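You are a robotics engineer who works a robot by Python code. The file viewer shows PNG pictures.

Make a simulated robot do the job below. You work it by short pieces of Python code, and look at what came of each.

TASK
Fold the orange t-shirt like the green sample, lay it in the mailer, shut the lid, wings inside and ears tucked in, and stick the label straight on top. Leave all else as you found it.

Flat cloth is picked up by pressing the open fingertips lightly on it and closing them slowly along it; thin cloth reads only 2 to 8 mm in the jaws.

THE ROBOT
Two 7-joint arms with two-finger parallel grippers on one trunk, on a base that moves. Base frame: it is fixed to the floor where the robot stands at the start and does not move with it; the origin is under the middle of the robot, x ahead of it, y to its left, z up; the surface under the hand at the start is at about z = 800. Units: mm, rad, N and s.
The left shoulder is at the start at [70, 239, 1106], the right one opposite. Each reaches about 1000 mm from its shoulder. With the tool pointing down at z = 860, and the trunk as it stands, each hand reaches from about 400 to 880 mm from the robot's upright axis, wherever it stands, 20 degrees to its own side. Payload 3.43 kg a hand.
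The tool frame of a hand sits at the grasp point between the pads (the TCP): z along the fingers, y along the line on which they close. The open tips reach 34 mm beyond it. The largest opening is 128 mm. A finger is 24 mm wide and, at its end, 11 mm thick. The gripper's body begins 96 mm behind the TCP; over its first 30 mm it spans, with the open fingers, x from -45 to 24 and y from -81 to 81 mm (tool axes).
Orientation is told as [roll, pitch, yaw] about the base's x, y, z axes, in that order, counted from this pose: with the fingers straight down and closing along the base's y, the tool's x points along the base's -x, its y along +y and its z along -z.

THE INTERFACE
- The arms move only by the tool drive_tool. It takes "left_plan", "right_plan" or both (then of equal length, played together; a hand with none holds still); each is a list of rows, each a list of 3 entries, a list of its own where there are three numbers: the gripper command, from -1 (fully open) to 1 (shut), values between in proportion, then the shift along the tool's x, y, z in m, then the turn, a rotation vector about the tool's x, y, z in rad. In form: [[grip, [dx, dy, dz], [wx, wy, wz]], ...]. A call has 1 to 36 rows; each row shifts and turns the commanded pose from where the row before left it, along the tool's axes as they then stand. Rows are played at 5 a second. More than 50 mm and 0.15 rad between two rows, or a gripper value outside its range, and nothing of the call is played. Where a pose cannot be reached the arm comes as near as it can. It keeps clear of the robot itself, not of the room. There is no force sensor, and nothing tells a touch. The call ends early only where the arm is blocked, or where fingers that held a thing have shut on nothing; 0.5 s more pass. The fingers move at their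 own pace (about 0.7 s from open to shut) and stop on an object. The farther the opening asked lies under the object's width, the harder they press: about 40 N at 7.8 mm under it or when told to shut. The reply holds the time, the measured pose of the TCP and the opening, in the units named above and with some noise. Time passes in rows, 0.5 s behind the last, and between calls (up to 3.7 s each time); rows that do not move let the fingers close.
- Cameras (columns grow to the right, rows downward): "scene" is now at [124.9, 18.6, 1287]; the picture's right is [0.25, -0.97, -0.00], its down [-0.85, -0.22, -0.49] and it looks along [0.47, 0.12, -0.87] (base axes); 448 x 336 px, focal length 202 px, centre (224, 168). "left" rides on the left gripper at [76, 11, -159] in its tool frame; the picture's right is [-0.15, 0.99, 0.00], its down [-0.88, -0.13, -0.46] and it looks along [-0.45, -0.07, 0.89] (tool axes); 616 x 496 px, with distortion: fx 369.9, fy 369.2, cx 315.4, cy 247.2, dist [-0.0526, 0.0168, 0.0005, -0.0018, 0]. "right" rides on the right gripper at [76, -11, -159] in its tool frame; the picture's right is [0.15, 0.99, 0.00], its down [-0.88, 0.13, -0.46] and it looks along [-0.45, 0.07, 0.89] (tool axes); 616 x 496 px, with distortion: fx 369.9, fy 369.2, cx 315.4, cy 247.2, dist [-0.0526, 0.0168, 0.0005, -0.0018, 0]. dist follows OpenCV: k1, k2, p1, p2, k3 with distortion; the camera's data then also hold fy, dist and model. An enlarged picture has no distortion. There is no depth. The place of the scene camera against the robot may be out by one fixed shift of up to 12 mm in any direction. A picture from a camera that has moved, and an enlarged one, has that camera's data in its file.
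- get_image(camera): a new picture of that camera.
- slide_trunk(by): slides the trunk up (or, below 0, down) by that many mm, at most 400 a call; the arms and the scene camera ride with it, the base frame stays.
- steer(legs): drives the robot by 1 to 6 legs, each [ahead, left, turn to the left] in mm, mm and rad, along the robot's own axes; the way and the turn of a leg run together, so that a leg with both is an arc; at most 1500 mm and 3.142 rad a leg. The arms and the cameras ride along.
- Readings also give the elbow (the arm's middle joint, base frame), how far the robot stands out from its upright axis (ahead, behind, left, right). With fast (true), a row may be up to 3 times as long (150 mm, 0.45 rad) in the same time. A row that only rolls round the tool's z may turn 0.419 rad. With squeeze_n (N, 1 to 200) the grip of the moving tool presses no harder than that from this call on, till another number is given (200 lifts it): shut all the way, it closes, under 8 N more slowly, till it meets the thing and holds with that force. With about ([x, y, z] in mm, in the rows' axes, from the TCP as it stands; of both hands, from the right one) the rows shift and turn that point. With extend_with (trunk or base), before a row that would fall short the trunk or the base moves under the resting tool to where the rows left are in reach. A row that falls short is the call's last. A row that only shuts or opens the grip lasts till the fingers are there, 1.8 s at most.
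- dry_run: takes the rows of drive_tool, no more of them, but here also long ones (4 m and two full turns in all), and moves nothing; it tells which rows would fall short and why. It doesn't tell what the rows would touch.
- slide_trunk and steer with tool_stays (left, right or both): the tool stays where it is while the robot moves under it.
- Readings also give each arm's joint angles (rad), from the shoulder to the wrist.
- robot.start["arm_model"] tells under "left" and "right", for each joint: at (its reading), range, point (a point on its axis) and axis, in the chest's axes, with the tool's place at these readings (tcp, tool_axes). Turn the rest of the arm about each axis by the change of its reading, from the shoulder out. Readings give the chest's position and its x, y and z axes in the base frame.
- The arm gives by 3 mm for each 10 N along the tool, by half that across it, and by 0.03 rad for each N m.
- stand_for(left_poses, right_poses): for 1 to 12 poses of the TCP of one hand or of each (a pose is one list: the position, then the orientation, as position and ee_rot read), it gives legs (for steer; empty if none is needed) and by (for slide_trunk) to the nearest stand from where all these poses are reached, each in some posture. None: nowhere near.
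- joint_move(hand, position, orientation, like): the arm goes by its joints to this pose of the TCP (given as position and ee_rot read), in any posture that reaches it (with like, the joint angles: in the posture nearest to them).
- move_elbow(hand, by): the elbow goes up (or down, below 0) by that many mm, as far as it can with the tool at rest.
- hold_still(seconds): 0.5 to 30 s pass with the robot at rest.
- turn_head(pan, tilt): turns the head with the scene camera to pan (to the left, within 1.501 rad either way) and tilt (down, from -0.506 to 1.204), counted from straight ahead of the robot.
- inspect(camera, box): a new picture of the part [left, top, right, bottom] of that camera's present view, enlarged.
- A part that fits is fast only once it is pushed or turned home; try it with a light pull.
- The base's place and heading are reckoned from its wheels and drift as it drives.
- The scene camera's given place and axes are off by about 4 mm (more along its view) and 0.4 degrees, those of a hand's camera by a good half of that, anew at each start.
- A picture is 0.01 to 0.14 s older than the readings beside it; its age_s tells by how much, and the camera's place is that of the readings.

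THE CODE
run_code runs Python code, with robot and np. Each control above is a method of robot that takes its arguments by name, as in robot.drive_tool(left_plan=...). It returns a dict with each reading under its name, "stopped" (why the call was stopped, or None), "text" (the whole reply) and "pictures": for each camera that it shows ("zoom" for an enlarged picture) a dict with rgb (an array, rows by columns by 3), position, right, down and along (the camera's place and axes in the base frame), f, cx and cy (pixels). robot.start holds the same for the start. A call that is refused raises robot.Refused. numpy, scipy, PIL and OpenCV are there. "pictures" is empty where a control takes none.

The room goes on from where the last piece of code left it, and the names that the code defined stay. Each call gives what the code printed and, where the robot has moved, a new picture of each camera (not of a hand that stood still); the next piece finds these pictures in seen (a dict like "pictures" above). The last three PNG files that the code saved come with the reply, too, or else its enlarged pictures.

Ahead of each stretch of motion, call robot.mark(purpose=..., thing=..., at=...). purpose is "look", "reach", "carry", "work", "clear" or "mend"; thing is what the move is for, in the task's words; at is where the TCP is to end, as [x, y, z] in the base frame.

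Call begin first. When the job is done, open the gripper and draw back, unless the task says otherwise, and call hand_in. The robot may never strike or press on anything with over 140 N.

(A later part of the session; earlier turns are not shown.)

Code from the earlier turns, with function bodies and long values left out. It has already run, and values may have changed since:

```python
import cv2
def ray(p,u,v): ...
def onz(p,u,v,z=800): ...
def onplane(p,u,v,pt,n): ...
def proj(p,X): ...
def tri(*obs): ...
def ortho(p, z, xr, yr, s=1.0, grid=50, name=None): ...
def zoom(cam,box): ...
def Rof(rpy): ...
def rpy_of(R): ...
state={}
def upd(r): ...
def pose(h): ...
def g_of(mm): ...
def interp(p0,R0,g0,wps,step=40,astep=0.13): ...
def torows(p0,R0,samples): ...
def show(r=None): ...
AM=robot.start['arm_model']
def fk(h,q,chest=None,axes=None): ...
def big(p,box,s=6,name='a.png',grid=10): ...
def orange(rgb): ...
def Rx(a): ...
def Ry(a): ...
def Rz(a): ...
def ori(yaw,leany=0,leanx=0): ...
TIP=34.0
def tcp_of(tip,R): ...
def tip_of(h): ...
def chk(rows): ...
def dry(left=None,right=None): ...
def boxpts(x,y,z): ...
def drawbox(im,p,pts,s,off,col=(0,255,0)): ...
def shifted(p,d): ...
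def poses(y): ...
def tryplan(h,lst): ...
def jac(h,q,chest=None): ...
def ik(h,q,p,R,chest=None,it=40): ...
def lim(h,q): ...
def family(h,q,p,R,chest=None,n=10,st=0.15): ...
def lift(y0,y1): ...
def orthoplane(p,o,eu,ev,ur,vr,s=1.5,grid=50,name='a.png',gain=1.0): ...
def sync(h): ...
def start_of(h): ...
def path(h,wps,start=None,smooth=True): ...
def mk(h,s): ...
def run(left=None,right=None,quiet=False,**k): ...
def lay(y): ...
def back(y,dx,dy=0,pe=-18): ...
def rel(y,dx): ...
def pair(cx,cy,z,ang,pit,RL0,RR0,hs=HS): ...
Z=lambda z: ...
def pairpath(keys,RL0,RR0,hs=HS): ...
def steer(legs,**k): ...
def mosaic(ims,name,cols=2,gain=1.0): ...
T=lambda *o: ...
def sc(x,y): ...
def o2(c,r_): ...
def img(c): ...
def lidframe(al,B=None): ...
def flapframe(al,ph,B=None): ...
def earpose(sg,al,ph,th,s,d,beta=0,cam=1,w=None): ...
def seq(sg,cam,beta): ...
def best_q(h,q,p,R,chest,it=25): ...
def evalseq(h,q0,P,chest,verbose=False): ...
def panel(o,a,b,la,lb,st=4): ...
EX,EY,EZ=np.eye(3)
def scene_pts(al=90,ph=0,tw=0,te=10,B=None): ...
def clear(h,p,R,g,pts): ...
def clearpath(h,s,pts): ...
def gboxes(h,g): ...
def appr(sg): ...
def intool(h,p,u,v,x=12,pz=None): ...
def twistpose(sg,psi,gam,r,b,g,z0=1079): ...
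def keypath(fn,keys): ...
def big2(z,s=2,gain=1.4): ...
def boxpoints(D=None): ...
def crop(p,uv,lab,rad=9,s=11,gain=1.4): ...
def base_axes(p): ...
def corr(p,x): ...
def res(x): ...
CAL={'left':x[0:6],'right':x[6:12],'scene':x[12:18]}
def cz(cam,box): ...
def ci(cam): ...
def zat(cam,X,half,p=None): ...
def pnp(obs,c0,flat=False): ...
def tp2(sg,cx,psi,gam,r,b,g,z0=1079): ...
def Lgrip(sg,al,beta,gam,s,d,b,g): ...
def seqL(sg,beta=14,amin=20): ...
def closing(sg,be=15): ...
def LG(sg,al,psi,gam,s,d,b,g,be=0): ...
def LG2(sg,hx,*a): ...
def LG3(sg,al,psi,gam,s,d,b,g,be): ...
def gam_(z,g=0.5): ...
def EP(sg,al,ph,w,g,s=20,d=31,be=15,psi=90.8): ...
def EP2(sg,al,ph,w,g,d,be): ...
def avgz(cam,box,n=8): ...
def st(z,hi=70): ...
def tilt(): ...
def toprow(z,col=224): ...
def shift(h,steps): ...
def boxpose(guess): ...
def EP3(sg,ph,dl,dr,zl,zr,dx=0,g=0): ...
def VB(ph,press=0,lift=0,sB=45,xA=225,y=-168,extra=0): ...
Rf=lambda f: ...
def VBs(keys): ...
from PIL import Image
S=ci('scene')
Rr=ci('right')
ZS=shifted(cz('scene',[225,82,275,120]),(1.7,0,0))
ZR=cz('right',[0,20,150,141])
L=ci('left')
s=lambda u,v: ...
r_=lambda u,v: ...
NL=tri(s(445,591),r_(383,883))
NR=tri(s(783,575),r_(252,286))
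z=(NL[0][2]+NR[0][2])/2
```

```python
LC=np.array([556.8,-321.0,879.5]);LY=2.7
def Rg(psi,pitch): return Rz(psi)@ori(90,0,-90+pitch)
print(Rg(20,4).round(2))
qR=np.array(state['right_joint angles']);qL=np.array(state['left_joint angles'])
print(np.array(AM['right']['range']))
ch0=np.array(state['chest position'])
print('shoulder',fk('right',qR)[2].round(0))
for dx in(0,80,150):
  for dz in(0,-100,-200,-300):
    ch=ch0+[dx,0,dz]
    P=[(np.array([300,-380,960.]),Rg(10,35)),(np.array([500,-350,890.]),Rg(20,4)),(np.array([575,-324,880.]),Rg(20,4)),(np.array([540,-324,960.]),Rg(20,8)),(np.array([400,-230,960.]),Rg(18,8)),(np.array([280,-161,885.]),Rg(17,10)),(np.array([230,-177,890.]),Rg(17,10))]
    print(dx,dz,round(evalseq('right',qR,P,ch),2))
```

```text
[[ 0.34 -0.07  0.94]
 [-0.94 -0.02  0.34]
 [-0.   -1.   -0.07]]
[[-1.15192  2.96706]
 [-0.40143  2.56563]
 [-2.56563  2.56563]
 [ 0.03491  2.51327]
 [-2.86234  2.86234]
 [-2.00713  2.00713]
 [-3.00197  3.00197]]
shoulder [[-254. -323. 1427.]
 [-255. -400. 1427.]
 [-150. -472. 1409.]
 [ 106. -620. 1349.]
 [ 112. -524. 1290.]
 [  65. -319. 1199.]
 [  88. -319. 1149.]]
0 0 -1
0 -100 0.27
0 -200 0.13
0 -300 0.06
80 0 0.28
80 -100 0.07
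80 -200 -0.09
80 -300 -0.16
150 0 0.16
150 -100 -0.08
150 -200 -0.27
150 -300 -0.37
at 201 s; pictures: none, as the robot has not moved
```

```python
np.set_printoptions(suppress=True,linewidth=200)
for dx,dz in((0,-100),(0,-140),(60,-40),(0,-60)):
    ch=ch0+[dx,0,dz];print(dx,dz)
    P=[(np.array([300,-380,960.]),Rg(10,35)),(np.array([500,-350,890.]),Rg(20,4)),(np.array([575,-324,880.]),Rg(20,4)),(np.array([540,-324,960.]),Rg(20,8)),(np.array([400,-230,960.]),Rg(18,8)),(np.array([280,-161,885.]),Rg(17,10)),(np.array([230,-177,890.]),Rg(17,10))]
    evalseq('right',qR,P,ch,True)
ch=ch0+[0,0,-120]
print('left')
P=[(np.array([90,-10,860.]),ori(0,0,-90)),(np.array([150,-10,950.]),ori(0,0,-60)),(np.array([280,-30,1000.]),ori(0,0,-25)),(np.array([360,-158,900.]),ori(0,0,-10)),(np.array([360,-158,867.]),ori(0,0,-10)),(np.array([270,-158,867.]),ori(0,0,-10)),(np.array([270,0,1000.]),ori(0,0,-10))]
evalseq('left',qL,P,ch,True)
```

```text
0 -100
[ 300. -380.  960.] [ 1.13  0.95 -1.72  2.25  0.04 -1.14 -0.03] elbow [ -11. -731. 1204.] 0.27
[ 500. -350.  890.] [ 0.75  0.61 -1.34  1.28 -1.3  -0.5   0.81] elbow [   3. -619. 1062.] 1.01
[ 575. -324.  880.] [ 0.86  0.41 -1.39  0.9  -1.58 -0.45  1.17] elbow [  57. -542. 1067.] 0.81
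[ 540. -324.  960.] [ 0.87  0.6  -1.29  1.37 -0.74 -0.41  0.28] elbow [  34. -616. 1094.] 1.0
[ 400. -230.  960.] [ 0.73  0.59 -1.36  1.82 -0.63 -0.87  0.02] elbow [  -1. -612. 1053.] 0.69
[ 280. -161.  885.] [ 0.45  0.45 -1.35  1.88 -0.85 -1.02 -0.07] elbow [ -75. -559.  970.] 0.64
[ 230. -177.  890.] [ 0.32  0.5  -1.3   2.   -0.91 -1.03 -0.14] elbow [-125. -577.  957.] 0.52
0 -140
[ 300. -380.  960.] [ 1.22  0.97 -1.72  2.31  0.14 -1.18 -0.05] elbow [  -6. -736. 1189.] 0.2
[ 500. -350.  890.] [ 0.81  0.66 -1.37  1.4  -1.11 -0.51  0.65] elbow [   7. -639. 1044.] 1.06
[ 575. -324.  880.] [ 0.87  0.47 -1.34  1.06 -1.36 -0.4   0.92] elbow [  53. -567. 1038.] 0.87
[ 540. -324.  960.] [ 0.97  0.64 -1.38  1.46 -0.59 -0.47  0.22] elbow [  45. -633. 1086.] 1.04
[ 400. -230.  960.] [ 0.82  0.61 -1.4   1.91 -0.54 -0.94 -0.03] elbow [  16. -622. 1039.] 0.61
[ 280. -161.  885.] [ 0.51  0.47 -1.37  1.98 -0.76 -1.1  -0.15] elbow [ -58. -566.  943.] 0.53
[ 230. -177.  890.] [ 0.35  0.51 -1.29  2.1  -0.83 -1.09 -0.23] elbow [-112. -581.  924.] 0.41
60 -40
[ 300. -380.  960.] [ 0.91  0.96 -1.71  2.28 -0.18 -1.18  0.02] elbow [  14. -734. 1215.] 0.24
[ 500. -350.  890.] [ 0.65  0.62 -1.39  1.29 -1.42 -0.62  0.89] elbow [  32. -622. 1097.] 1.02
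[ 575. -324.  880.] [ 0.76  0.43 -1.44  0.95 -1.57 -0.57  1.14] elbow [  85. -552. 1098.] 0.83
[ 540. -324.  960.] [ 0.72  0.62 -1.27  1.44 -0.95 -0.48  0.4 ] elbow [  53. -626. 1118.] 1.02
[ 400. -230.  960.] [ 0.55  0.59 -1.33  1.83 -0.83 -0.87  0.07] elbow [   5. -611. 1070.] 0.69
[ 280. -161.  885.] [ 0.28  0.44 -1.34  1.8  -1.07 -0.98  0.03] elbow [ -78. -553. 1002.] 0.71
[ 230. -177.  890.] [ 0.15  0.48 -1.3   1.9  -1.14 -0.98 -0.01] elbow [-127. -571.  999.] 0.61
0 -60
[ 300. -380.  960.] [ 1.04  0.93 -1.72  2.18 -0.04 -1.1  -0.  ] elbow [ -15. -725. 1220.] 0.34
[ 500. -350.  890.] [ 0.72  0.55 -1.34  1.14 -1.5  -0.52  1.  ] elbow [   2. -596. 1084.] 0.95
[ 575. -324.  880.] [ 0.86  0.32 -1.48  0.69 -1.75 -0.53  1.42] elbow [  63. -505. 1097.] 0.65
[ 540. -324.  960.] [ 0.76  0.53 -1.16  1.27 -0.93 -0.32  0.35] elbow [  19. -593. 1097.] 0.93
[ 400. -230.  960.] [ 0.67  0.56 -1.34  1.73 -0.74 -0.81  0.08] elbow [ -14. -601. 1073.] 0.79
[ 280. -161.  885.] [ 0.41  0.43 -1.34  1.76 -0.94 -0.96  0.02] elbow [ -89. -550. 1000.] 0.75
[ 230. -177.  890.] [ 0.29  0.48 -1.3   1.88 -1.   -0.97 -0.03] elbow [-135. -570.  991.] 0.63
left
[ 90. -10. 860.] [-0.08  0.63 -1.25  2.04 -1.51 -1.31  1.73] elbow [-269.  306.  942.] 0.47
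[150. -10. 950.] [-0.05  0.39 -0.74  2.57 -0.5  -1.51  0.72] elbow [-247.  223.  902.] -0.06
[ 280.  -30. 1000.] [ 1.36  0.63 -1.5   2.13  0.97 -1.58  1.48] elbow [ 109.  303. 1235.] 0.38
[ 360. -158.  900.] [ 1.39  0.23 -1.68  1.41  1.26 -1.34  1.25] elbow [ 167.  140. 1229.] 0.63
[ 360. -158.  867.] [ 1.35  0.21 -1.7   1.37  1.22 -1.3   1.24] elbow [ 164.  135. 1210.] 0.61
[ 270. -158.  867.] [ 1.35  0.28 -1.75  1.7   1.15 -1.35  1.51] elbow [ 158.  165. 1209.] 0.66
[ 270.    0. 1000.] [ 1.63  0.66 -1.76  1.97  1.38 -1.37  1.35] elbow [ 109.  313. 1322.] 0.54
at 201 s; pictures: none, as the robot has not moved
```

```python
sync('left');sync('right')
uG=Rg(20,4)[:,2]
tipG=np.array([574.,-323,879.5])
pre=tipG-uG*55
print(pre)
N=16
sR=path('right',[(np.array([340,-350,985.]),Rg(8,36),30,8),(pre+[0,0,100],Rg(20,4),30,8)])
sL=path('left',[(np.array([140,0,900.]),ori(0,0,-82),24,4),(np.array([270,10,990.]),ori(0,0,-52),28,6),(np.array([350,0,1075.]),ori(0,0,-22),30,6)])
dry(sL,sR)
def boxpts():
    o={}
    o['mailer']=np.vstack([panel((0,0,867),EX,EY,(181,453),(-302,-14),6),panel((0,-302,0),EX,EZ,(181,453),(800,867),6),panel((181,0,0),EY,EZ,(-302,-14),(800,867),6),panel((453,0,0),EY,EZ,(-302,-14),(800,867),6)])
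    o['table']=panel((0,0,801),EX,EY,(156,780),(-700,477),10)
    o['holder']=np.vstack([panel((0,0,879),EX,EY,(580,700),(-380,-256),4),panel((588,0,0),EY,EZ,(-380,-256),(801,879),4)])
    o['shelf']=np.vstack([panel((0,0,1145),EX,EY,(520,780),(-510,-225),8),panel((520,0,0),EY,EZ,(-510,-225),(1145,1196),8)])
    return o
PT=boxpts()
clearpath('left',sL,PT);clearpath('right',sR,PT)
clearpath('right',[(tcp_of(pre+[0,0,d],Rg(20,4)),Rg(20,4),g_of(30)) for d in(100,50,0)]+[(tcp_of(tipG,Rg(20,4)),Rg(20,4),g_of(30))],PT)
evalseq('left',qL,[(p+R[:,2]*TIP,R) for p,R,g in sL[::2]],ch0,True)
evalseq('right',qR,[(p+R[:,2]*TIP,R) for p,R,g in sR[1::2]],ch0,True)
```

```text
[ 522.44280328 -341.76528497  883.33660606]
{'left_plan': (16, (np.float64(30.6), np.float64(0.087))), 'right_plan': (16, (np.float64(24.5), np.float64(0.074)))} every row is in reach
left {'mailer': (45.2, 'f-', 4), 'table': (66.1, 'f+', 0), 'holder': (375.5, 'f-', 15), 'shelf': (237.1, 'rail', 15)}
right {'mailer': (72.1, 'rail', 15), 'table': (123.6, 'rail', 15), 'holder': (95.9, 'f+', 15), 'shelf': (128.9, 'F-', 15)}
right {'mailer': (23.6, 'rail', 3), 'table': (19.7, 'rail', 3), 'holder': (11.0, 'f+', 3), 'shelf': (128.9, 'F-', 0)}
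[ 96.  -8. 843.] [-0.04  0.47 -1.28  1.48 -1.69 -1.35  2.17] elbow [-257.  246. 1031.] 0.66
[124.  -2. 882.] [-0.1   0.54 -1.12  1.76 -1.51 -1.15  1.92] elbow [-275.  275. 1045.] 0.75
[159.   2. 917.] [-0.07  0.58 -1.04  1.98 -1.16 -1.08  1.6 ] elbow [-260.  292. 1054.] 0.53
[205.   7. 947.] [ 0.05  0.6  -0.97  2.13 -0.72 -1.15  1.3 ] elbow [-213.  299. 1060.] 0.38
[251.  10. 976.] [ 0.23  0.59 -0.91  2.19 -0.32 -1.31  1.1 ] elbow [-146.  297. 1072.] 0.32
[ 286.   10. 1005.] [ 0.45  0.59 -0.91  2.18  0.03 -1.5   1.04] elbow [ -70.  296. 1103.] 0.34
[ 316.    8. 1033.] [ 0.85  0.66 -1.17  2.09  0.44 -1.54  1.22] elbow [  27.  318. 1202.] 0.42
[ 340.    3. 1061.] [ 1.25  0.67 -1.49  1.94  0.84 -1.42  1.32] elbow [  90.  316. 1317.] 0.57
[ 220. -330.  965.] [ 1.13  0.73 -1.8   2.21  0.41 -1.38  0.08] elbow [  48. -664. 1276.] 0.3
[ 259. -340.  975.] [ 1.02  0.78 -1.66  2.17  0.27 -1.32 -0.04] elbow [  21. -679. 1253.] 0.34
[ 299. -347.  982.] [ 0.93  0.8  -1.55  2.11  0.14 -1.22 -0.12] elbow [   2. -685. 1234.] 0.41
[ 340. -350.  985.] [ 0.85  0.79 -1.46  2.01 -0.   -1.09 -0.16] elbow [ -11. -682. 1214.] 0.51
[ 383. -350.  985.] [ 0.77  0.77 -1.38  1.87 -0.18 -0.9  -0.14] elbow [ -22. -676. 1195.] 0.64
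[ 428. -349.  985.] [ 0.73  0.72 -1.31  1.7  -0.4  -0.69 -0.03] elbow [ -24. -661. 1176.] 0.82
[ 474. -347.  984.] [ 0.65  0.63 -1.16  1.47 -0.73 -0.46  0.16] elbow [ -26. -629. 1144.] 1.03
[ 522. -342.  983.] [ 0.54  0.43 -0.81  1.17 -1.78 -0.18  0.91] elbow [ -30. -559. 1097.] 0.83
at 201 s; pictures: scene
```

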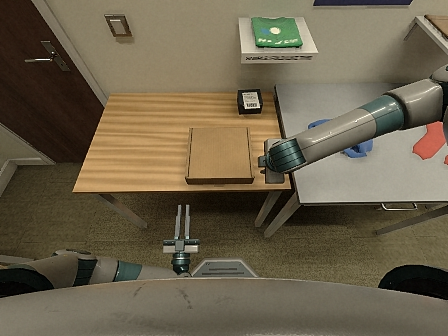

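```python
robot.mark(purpose='reach',thing='label',at=tcp_of(pre,Rg(20,4)).round(0).tolist())
r=run(sL,sR)
if not r.get('stopped') and np.linalg.norm(tip_of('right')-(pre+[0,0,100]))<5:
    r=upd(robot.slide_trunk(by=-100));show(r);sync('left');sync('right');print(tip_of('right'),tip_of('left'))
```

```text
left tip [ 350.2    0.  1075.1] err [0.2 0.  0.1] rot err [-0.   0.1  0.1] gap 28.8 elbow [93.0, 301.0, 1294.0] q [1.175, 0.62, -1.293, 1.878, 0.916, -1.559, 1.182]
right tip [ 522.7 -342.2  981.7] err [ 0.2 -0.3 -1.5] rot err [-0.2  0.2 -0.1] gap 30.4 elbow [77.0, -594.0, 1236.0] q [1.082, 0.538, -1.963, 1.201, -1.091, -0.792, 1.056]
left [337.1, 0.8, 1006.7] [0.0, -0.384, 0.002] 28.8 elbow [93.0, 301.0, 1194.0] [1.176, 0.621, -1.293, 1.876, 0.916, -1.557, 1.18]
right [490.1, -354.1, 884.4] [-1.498, 0.002, 1.918] 30.4 elbow [78.0, -594.0, 1137.0] [1.087, 0.536, -1.977, 1.201, -1.086, -0.798, 1.061]
t 206.8 chest [-316.9, -158.6, 1326.3] [-317.1, -160.4, -0.01]
[ 521.98815623 -342.56612237  881.92711529] [349.83746765   0.82547497 975.17610004]
at 207 s; pictures: scene, right, left
```

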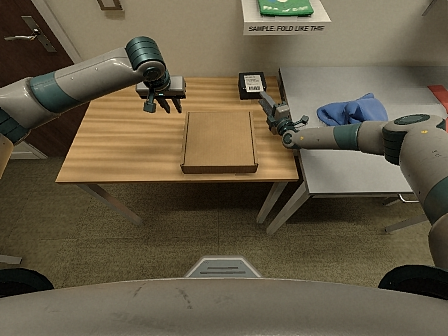

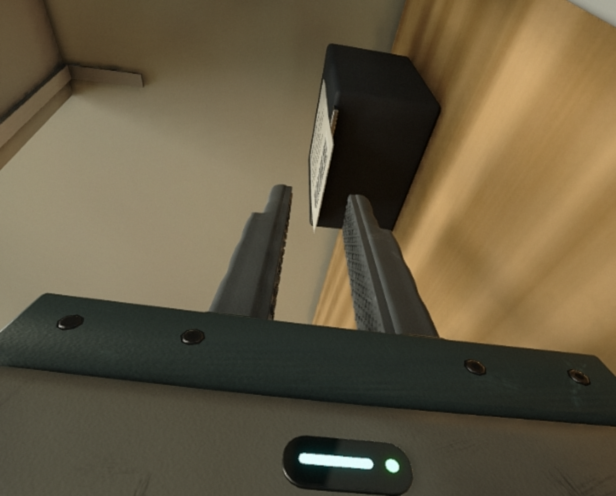

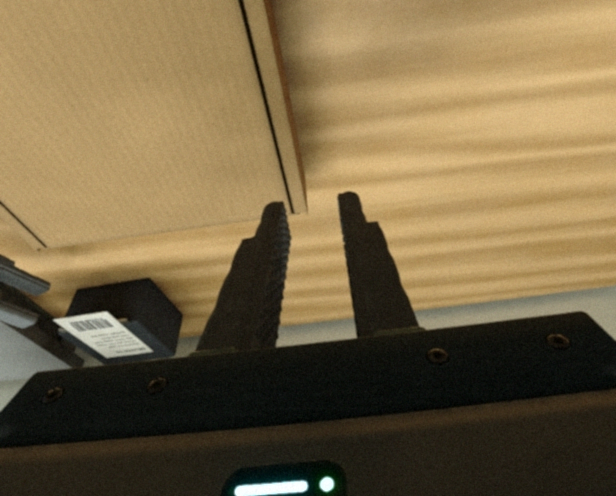

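```python
ZR2=cz('right',[205,60,435,245]);ZL2=cz('left',[0,250,190,403]);ZS2=shifted(cz('scene',[228,62,298,115]),(1.7,0,0))
def ann(z,pts,s,g=0.6):
    im=cv2.resize(gam_(z,g),None,fx=s,fy=s,interpolation=cv2.INTER_CUBIC)
    for X in pts:
        u,v=proj(z,X)*s;cv2.circle(im,(int(round(u)),int(round(v))),4,(255,0,0),1)
    return im
pts=[NL[0],NR[0],[669.2,-278.1,879.6],[672.5,-354.2,879.6],[578.7,-270.9,879.5],[585.2,-369.2,878.7]]
p,R=pose('right');tp=[p+R@[a,b,34] for a in(-12,12) for b in(-15.2,15.2)]
Image.fromarray(ann(ZR2,pts+tp,2)).save('r.png');Image.fromarray(ann(ZL2,pts+tp,2)).save('l.png');Image.fromarray(ann(ZS2,pts+tp,2.5)).save('s.png')
```

```text
at 207 s; pictures: r.png, l.png, s.png
```

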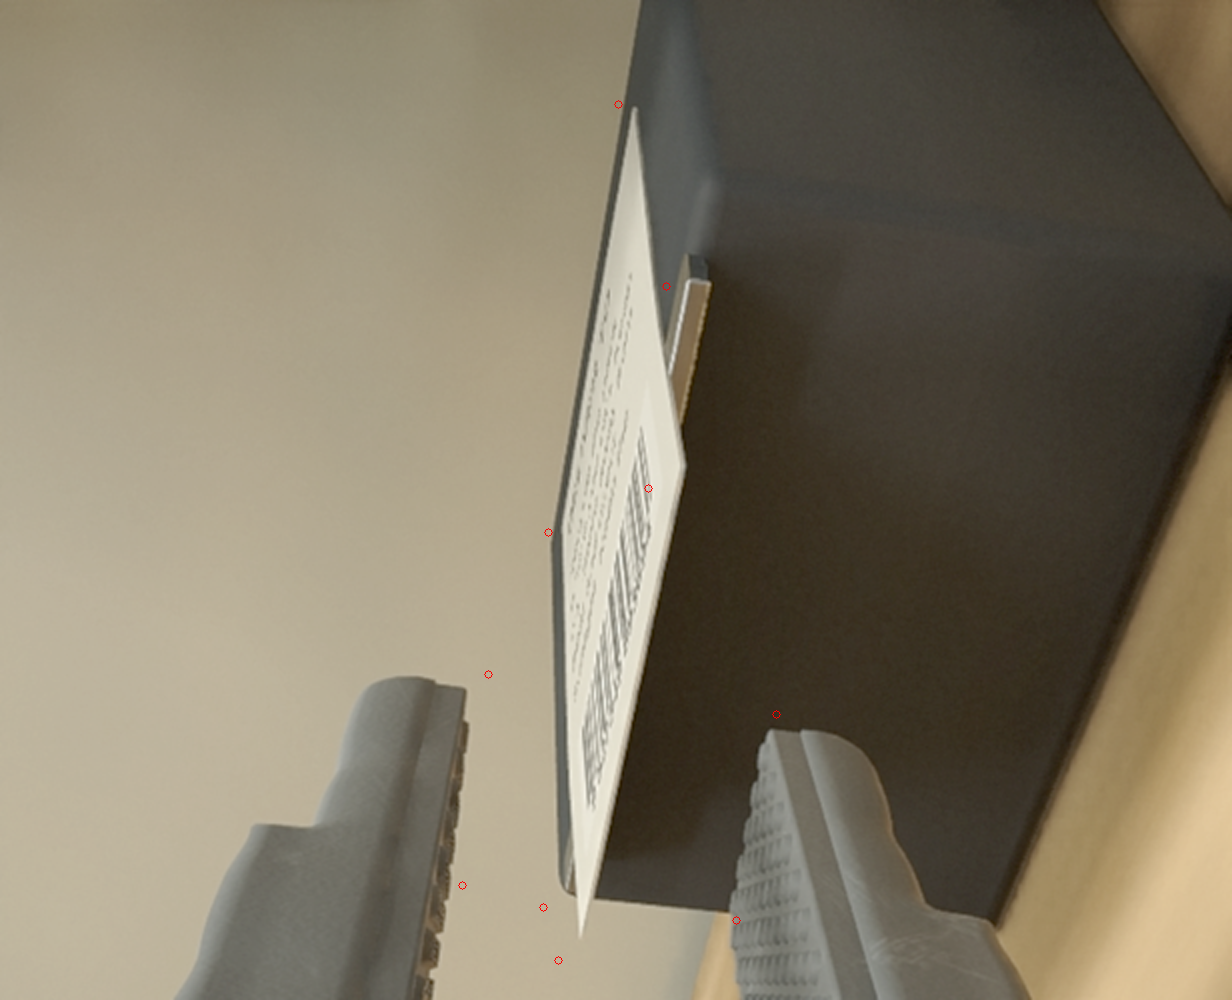

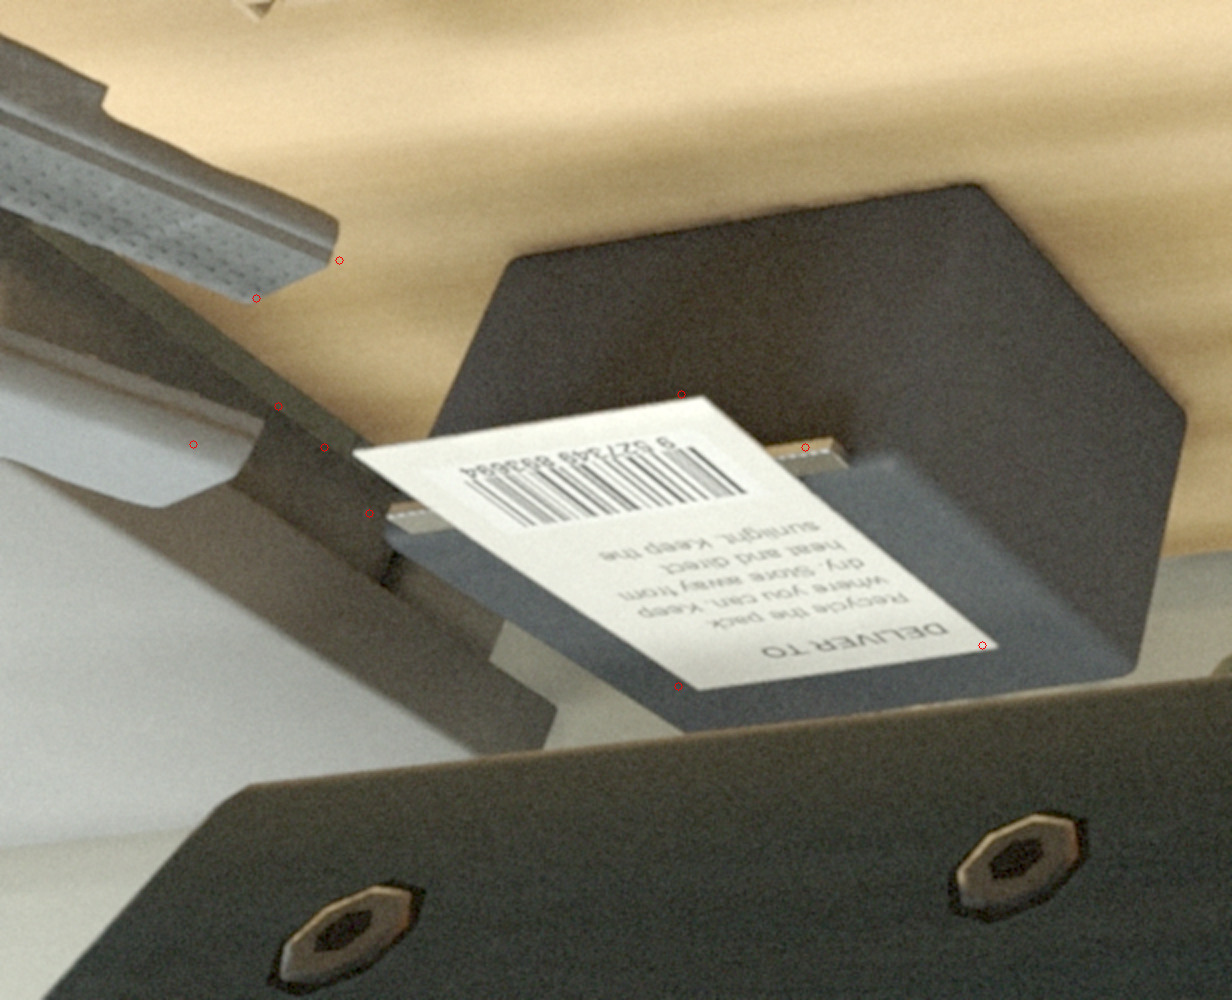

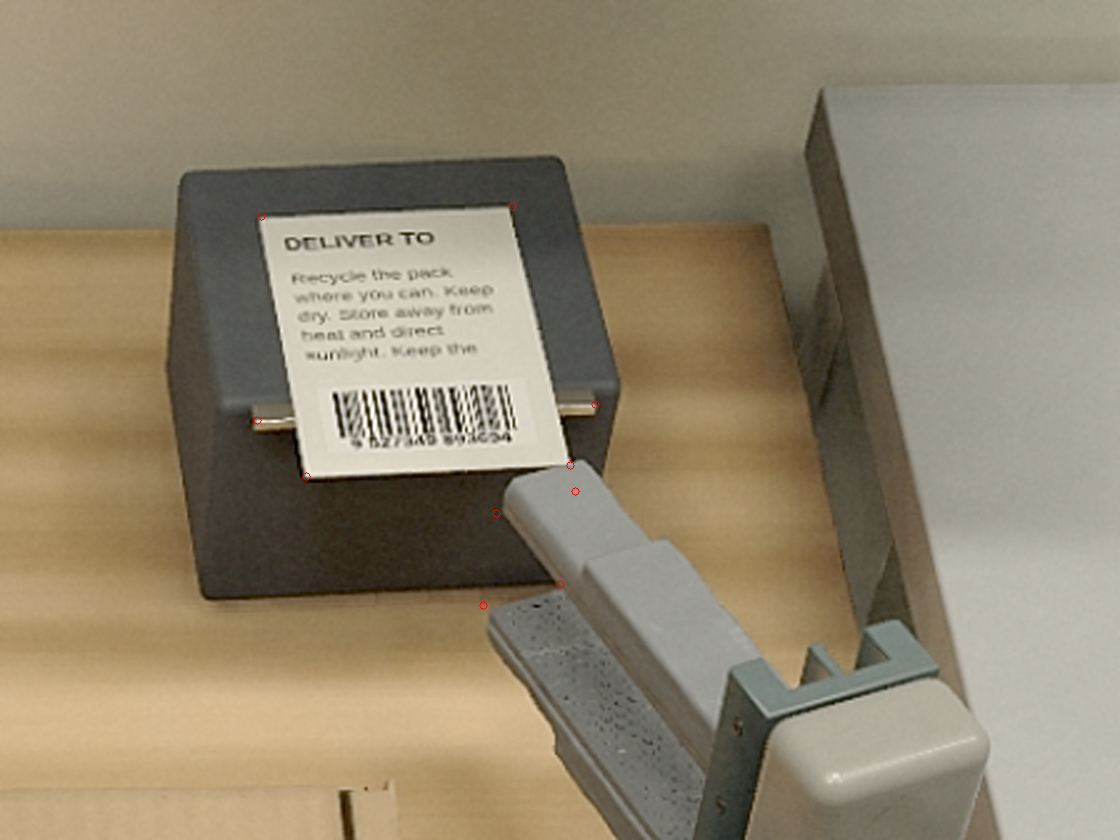

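```python
r2=lambda u,v:(ZR2,u/2,v/2);l2=lambda u,v:(ZL2,u/2,v/2);s2=lambda u,v:(ZS2,u/2.5,v/2.5)
C={}
for n,(a,b,c,d) in dict(NL=((581,938),(704,397),(304,478),(383,883)),NR=((685,466),(353,453),(570,465),(252,286)),FL=((562,536),(999,647),(260,217),None),FR=((635,107),(697,690),(511,207),None),bL=((572,868),(835,450),(254,422),(294,938)),bR=((690,281),(388,517),(597,404),(115,171))).items():
    o=[r2(*a),l2(*b)]+([r_(*d)] if d else [])
    C[n]=tri(*o)[0];print(n,tri(*o),'| with scene',tri(*o,s2(*c)))
for a,b in(('NL','NR'),('FL','FR'),('NL','FL'),('NR','FR')):
    d=C[b]-C[a];print(a,b,np.linalg.norm(d).round(1),np.degrees(np.arctan2(d[1],d[0])).round(1))
# finger tips as seen
print('lower tip R corner',tri(r2(772,730),l2(247,303)),'model',tp)
```

```text
NL (array([ 560.9, -282.5,  876.2]), [0.5, 0.7, 0.5]) | with scene (array([ 560.3, -282.9,  876. ]), [0.4, 1.0, 0.9, 1.3])
NR (array([ 564.4, -358.2,  876.2]), [0.9, 1.4, 0.6]) | with scene (array([ 563.8, -358.7,  876.2]), [0.8, 1.6, 0.9, 1.4])
FL (array([ 672.6, -275.9,  877.6]), [1.2, 1.2]) | with scene (array([ 672.1, -276.8,  877.6]), [1.3, 1.6, 1.4])
FR (array([ 677.5, -352.6,  877.5]), [1.2, 1.2]) | with scene (array([ 676.7, -353.4,  877.3]), [1.2, 1.7, 1.4])
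bL (array([ 587.6, -270. ,  875. ]), [1.0, 0.7, 1.4]) | with scene (array([ 586.6, -270.4,  874.8]), [1.3, 0.9, 1.7, 2.0])
bR (array([ 589.3, -368.5,  876.2]), [0.9, 1.2, 0.4]) | with scene (array([ 588.8, -369.1,  876.3]), [1.0, 1.4, 0.8, 1.4])
NL NR 75.8 -87.4
FL FR 76.9 -86.3
NL FL 111.9 3.4
NR FR 113.2 2.8
lower tip R corner (array([ 523.4, -354. ,  868. ]), [0.9, 0.9]) model [array([ 518.93416949, -330.87752262,  897.06282804]), array([ 516.87568706, -331.68689782,  866.74340256]), array([ 527.10062541, -353.44534692,  897.11082801]), array([ 525.04214298, -354.25472213,  866.79140253])]
at 207 s; pictures: none, as the robot has not moved
```

```python
RG=Rg(20,3);tipG=np.array([581.5,-320.5,876.5])
sR=path('right',[(np.array([556,-329.5,877.5]),RG,28,3),(tipG,RG,20,4)])
sR+=[(sR[-1][0],RG,g_of(8)),(sR[-1][0],RG,1.0)]
clearpath('right',sR,{k:PT[k] for k in('mailer','table')})
robot.mark(purpose='reach',thing='label',at=tcp_of(tipG,RG).round(0).tolist())
r=run(None,sR,squeeze_n=200)
ZR3=cz('right',[205,60,435,245]);ZL3=cz('left',[0,250,190,403]);ZS3=shifted(cz('scene',[228,62,298,115]),(1.7,0,0))
pts=[C[k] for k in C]
Image.fromarray(ann(ZR3,pts,2)).save('r.png');Image.fromarray(ann(ZL3,pts,2)).save('l.png');Image.fromarray(ann(ZS3,pts,2.5)).save('s.png')
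```

```text
right {'mailer': (21.0, 'rail', 6), 'table': (14.0, 'hous', 5)}
right tip [ 581.9 -320.3  875.9] err [ 0.4  0.2 -0.6] rot err [ 0.4  0.2 -0.1] gap 0.0 elbow [98.0, -527.0, 1118.0] q [1.066, 0.367, -1.955, 0.864, -1.216, -0.714, 1.288]
at 209 s; pictures: scene, right, r.png, l.png, s.png
```

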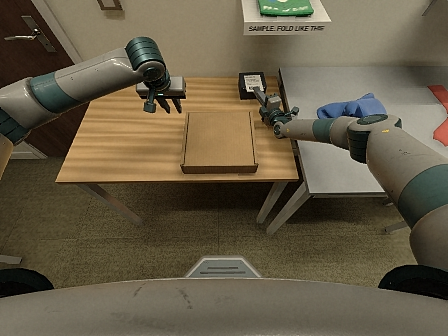

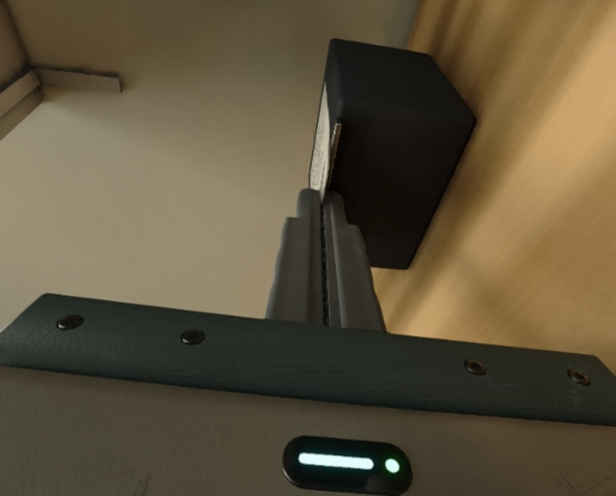

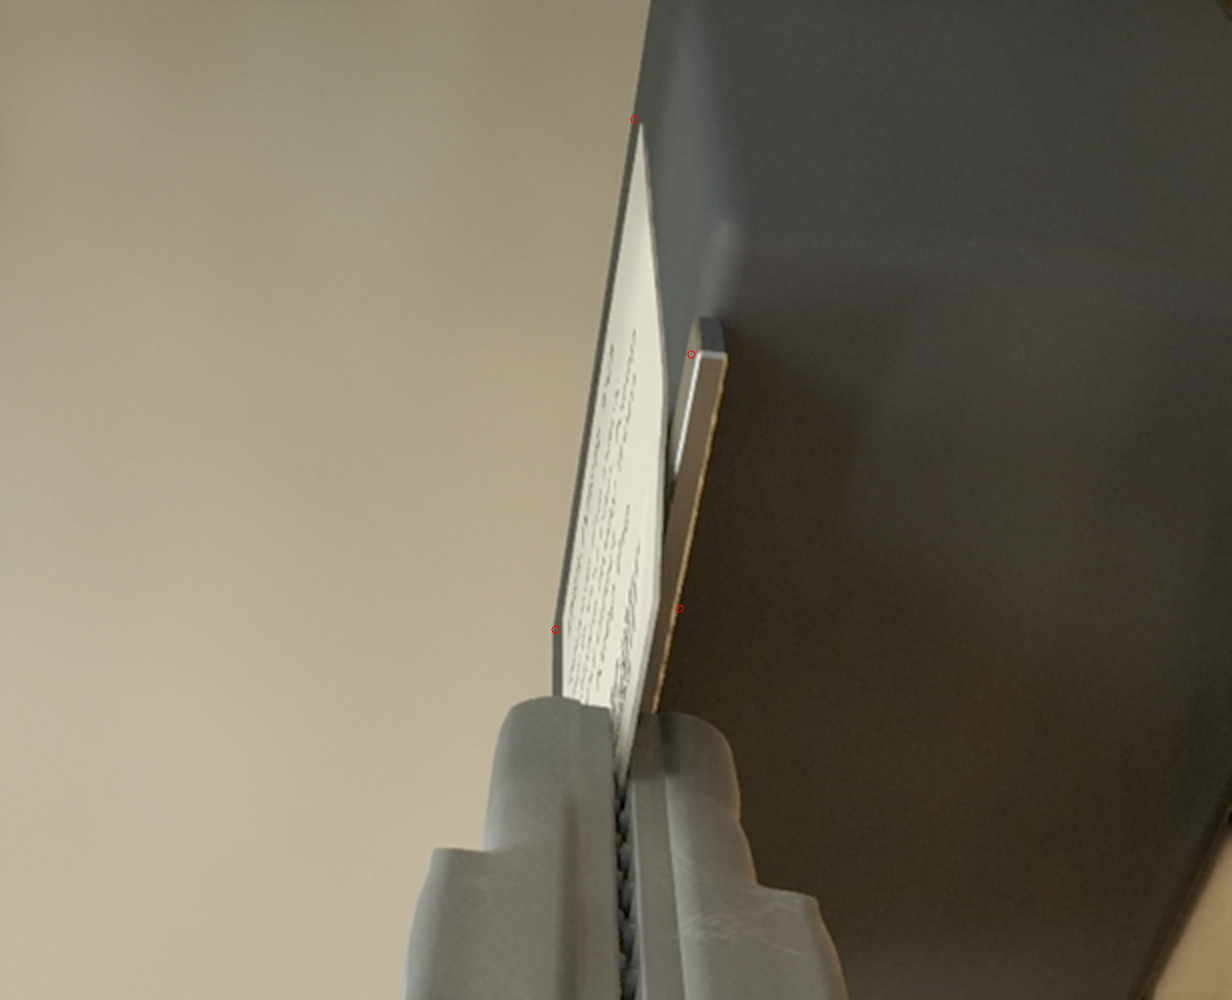

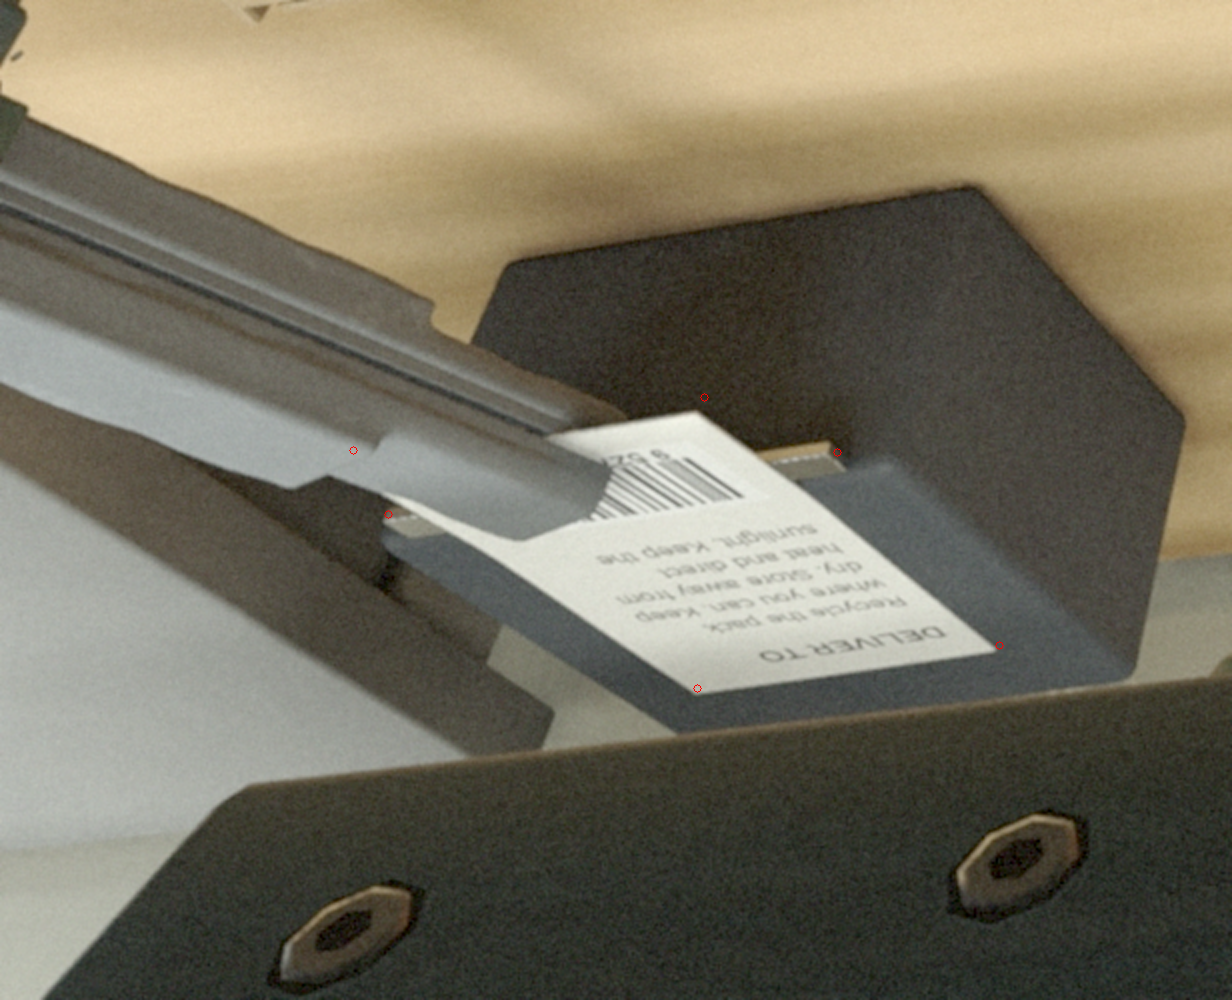

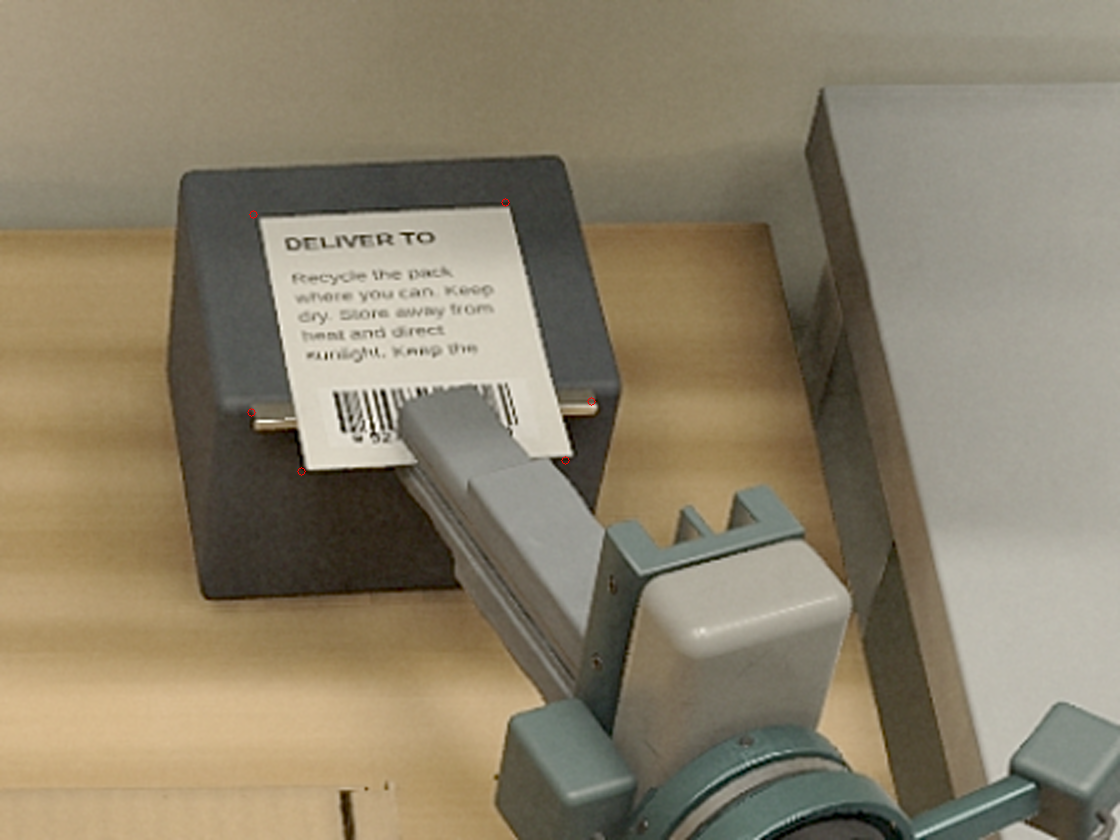

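```python
def shut(s): return [(p,R,1.0) for p,R,g in s]
sR=shut(path('right',[(tipG+[0.5,0,10],Rg(20,6),0,3),(tipG+[2,0,30],Rg(20,10),0,4)]))
robot.mark(purpose='work',thing='label',at=sR[-1][0].round(0).tolist())
r=run(None,sR)
ZR3=cz('right',[205,40,475,257]);ZL3=cz('left',[0,250,190,403]);ZS3=shifted(cz('scene',[228,62,298,115]),(1.7,0,0))
Image.fromarray(ann(ZR3,pts,2)).save('r.png');Image.fromarray(ann(ZL3,pts,2)).save('l.png');Image.fromarray(ann(ZS3,pts,2.5)).save('s.png')
```

```text
right tip [ 584.  -319.9  907.2] err [0.5 0.7 0.8] rot err [-0.1  0.2 -0.1] gap 0.0 elbow [109.0, -561.0, 1166.0] q [1.185, 0.45, -1.97, 1.082, -0.941, -0.588, 1.021]
at 212 s; pictures: scene, right, r.png, l.png, s.png
```

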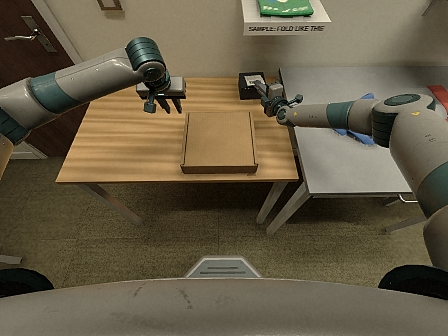

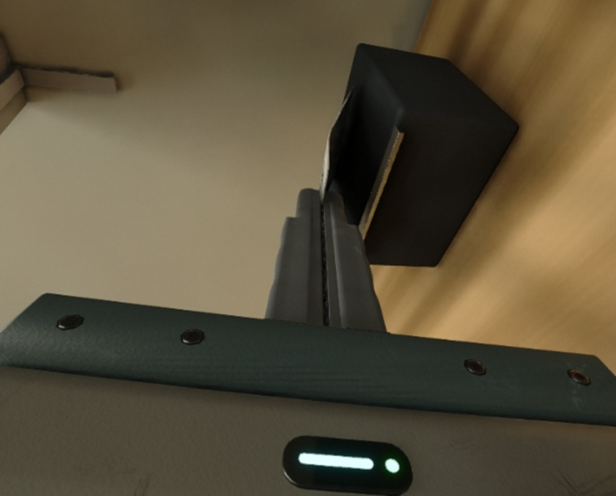

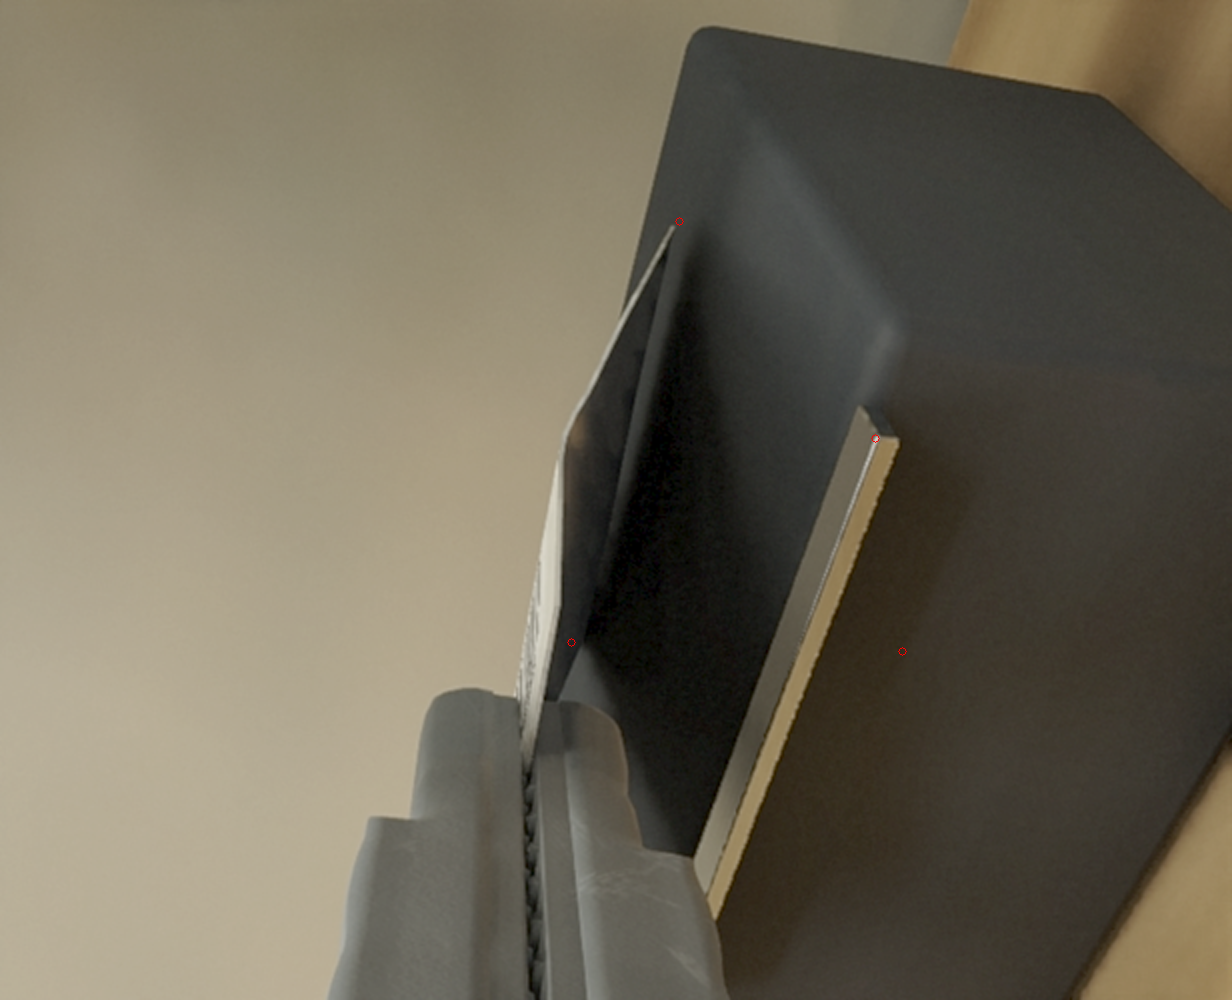

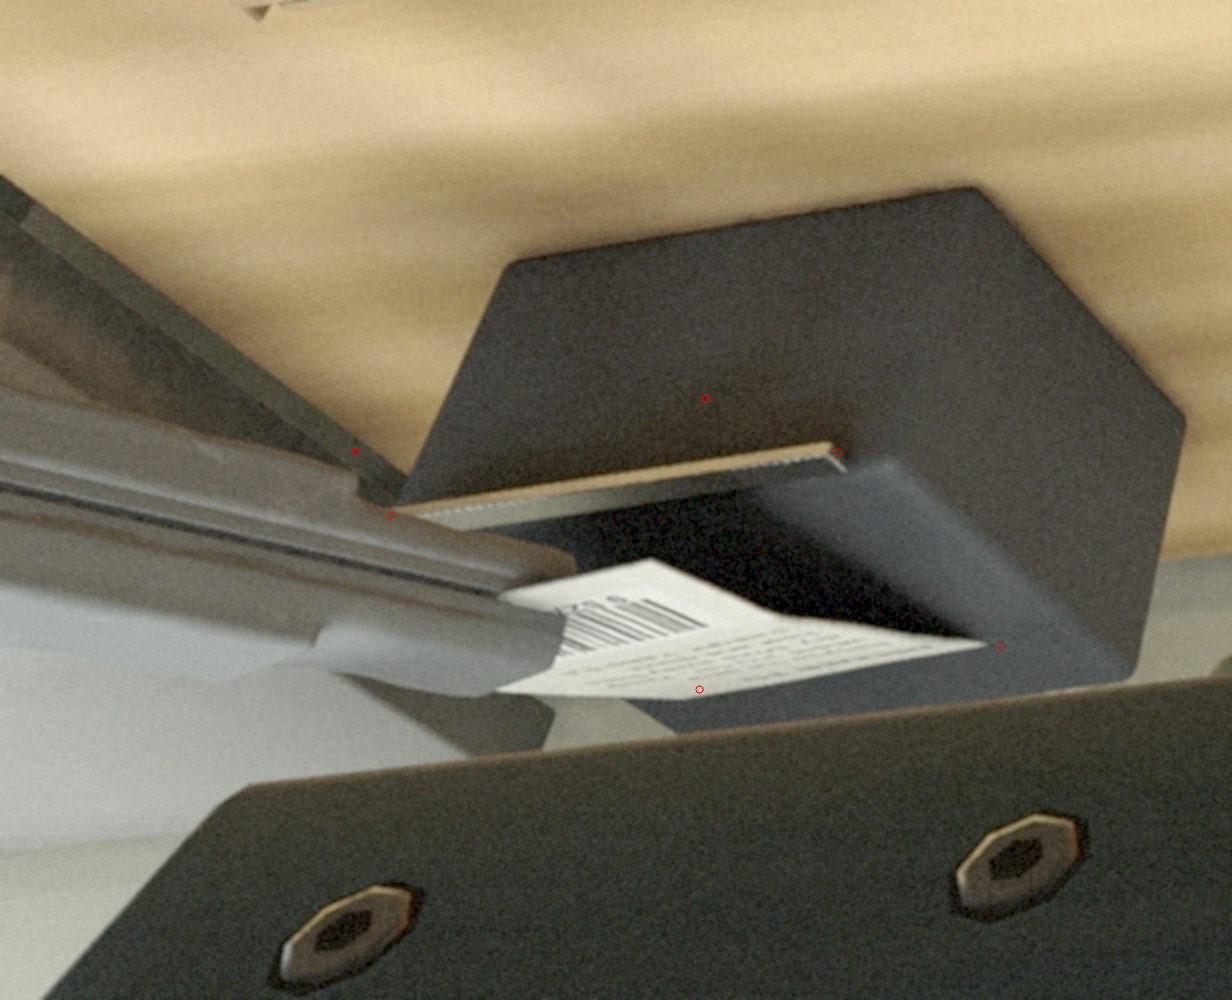

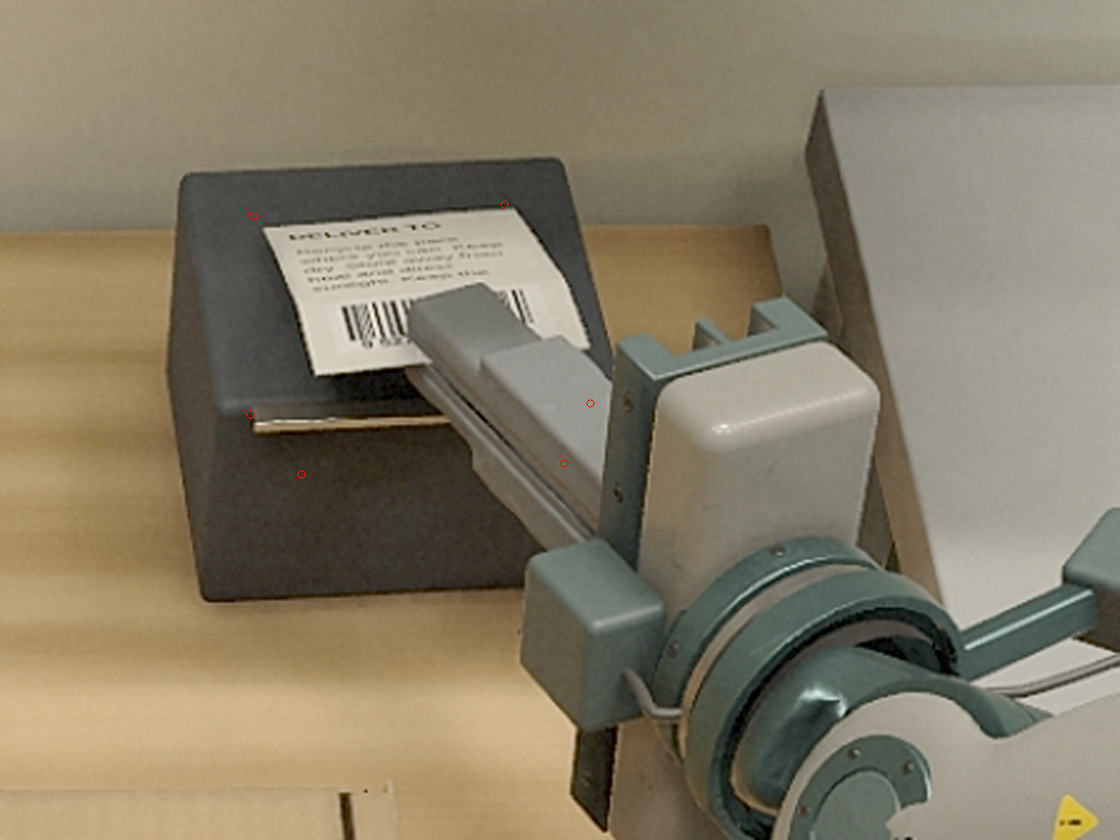

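```python
def RLab(lam,th,rel=17.,roll=0): return Rz(lam)@Ry(th)@Rx(roll)@Rg(rel,0)
print(RLab(0,10)[:,2], Rg(17,10)[:,2])
sR=shut(path('right',[(np.array([570,-319,945.]),RLab(3,9),0,4),(np.array([500,-285,968.]),RLab(2,9),0,4),(np.array([360,-195,965.]),RLab(1,9),0,6),(np.array([281,-158,945.]),RLab(0,9),0,6)]))
sL=path('left',[(None,None,None,8),(np.array([385,-70,985.]),ori(0,0,-15),30,12)])
clearpath('right',sR,PT);dry(sL,sR)
robot.mark(purpose='carry',thing='label',at=sR[-1][0].round(0).tolist())
r=run(sL,sR)
```

```text
[ 0.94177634  0.2923717  -0.16606058] [ 0.94177634  0.28792992 -0.17364818]
right {'mailer': (24.0, 'rail', 0), 'table': (71.3, 'rail', 0), 'holder': (27.7, 'f+', 0), 'shelf': (123.8, 'rail', 4)}
{'left_plan': (20, (np.float64(10.7), np.float64(0.01))), 'right_plan': (20, (np.float64(31.3), np.float64(0.013)))} every row is in reach
left tip [384.8 -70.6 984.8] err [-0.2 -0.6 -0.2] rot err [ 0.2 -0.  -0.4] gap 28.8 elbow [138.0, 217.0, 1205.0] q [1.244, 0.405, -1.279, 1.592, 1.03, -1.613, 1.096]
right tip [ 281.1 -158.   946.6] err [ 0.1 -0.1  1.6] rot err [-0.1  0.1  0.1] gap 0.0 elbow [93.0, -541.0, 1119.0] q [1.072, 0.4, -2.063, 2.032, -0.62, -1.529, 0.37]
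at 217 s; pictures: scene, right, left
```

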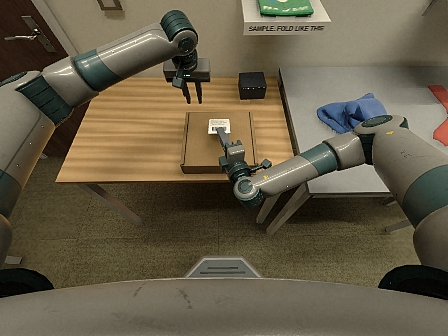

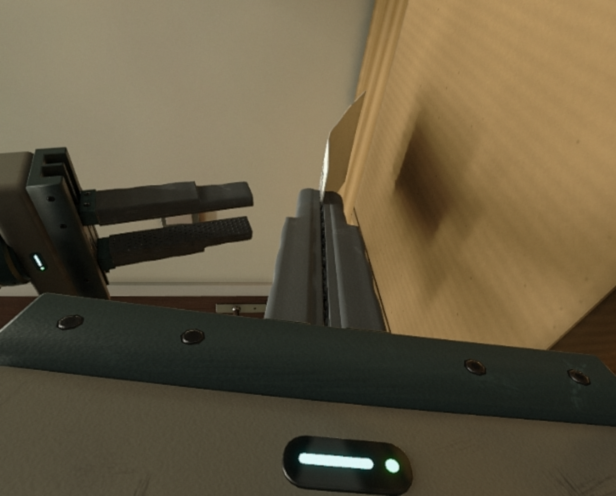

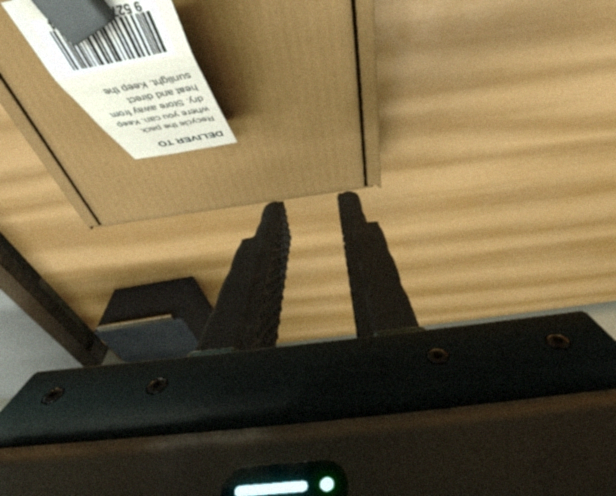

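```python
ZR4=cz('right',[225,60,425,221]);ZL4=cz('left',[0,0,400,322]);ZS4=shifted(cz('scene',[170,100,276,180]),(1.7,0,0));ZS5=shifted(cz('scene',[195,110,245,148]),(1.7,0,0))
Image.fromarray(ann(ZR4,[],2)).save('r.png');Image.fromarray(ann(ZL4,[],2,0.8)).save('l.png')
a=ann(ZS4,[],2.5,.8);b=ann(ZS5,[],2.5,.9);print(a.shape,b.shape)
Image.fromarray(np.vstack([a,b])).save('s.png')
```

```text
(840, 1120, 3) (840, 1120, 3)
at 217 s; pictures: r.png, l.png, s.png
```

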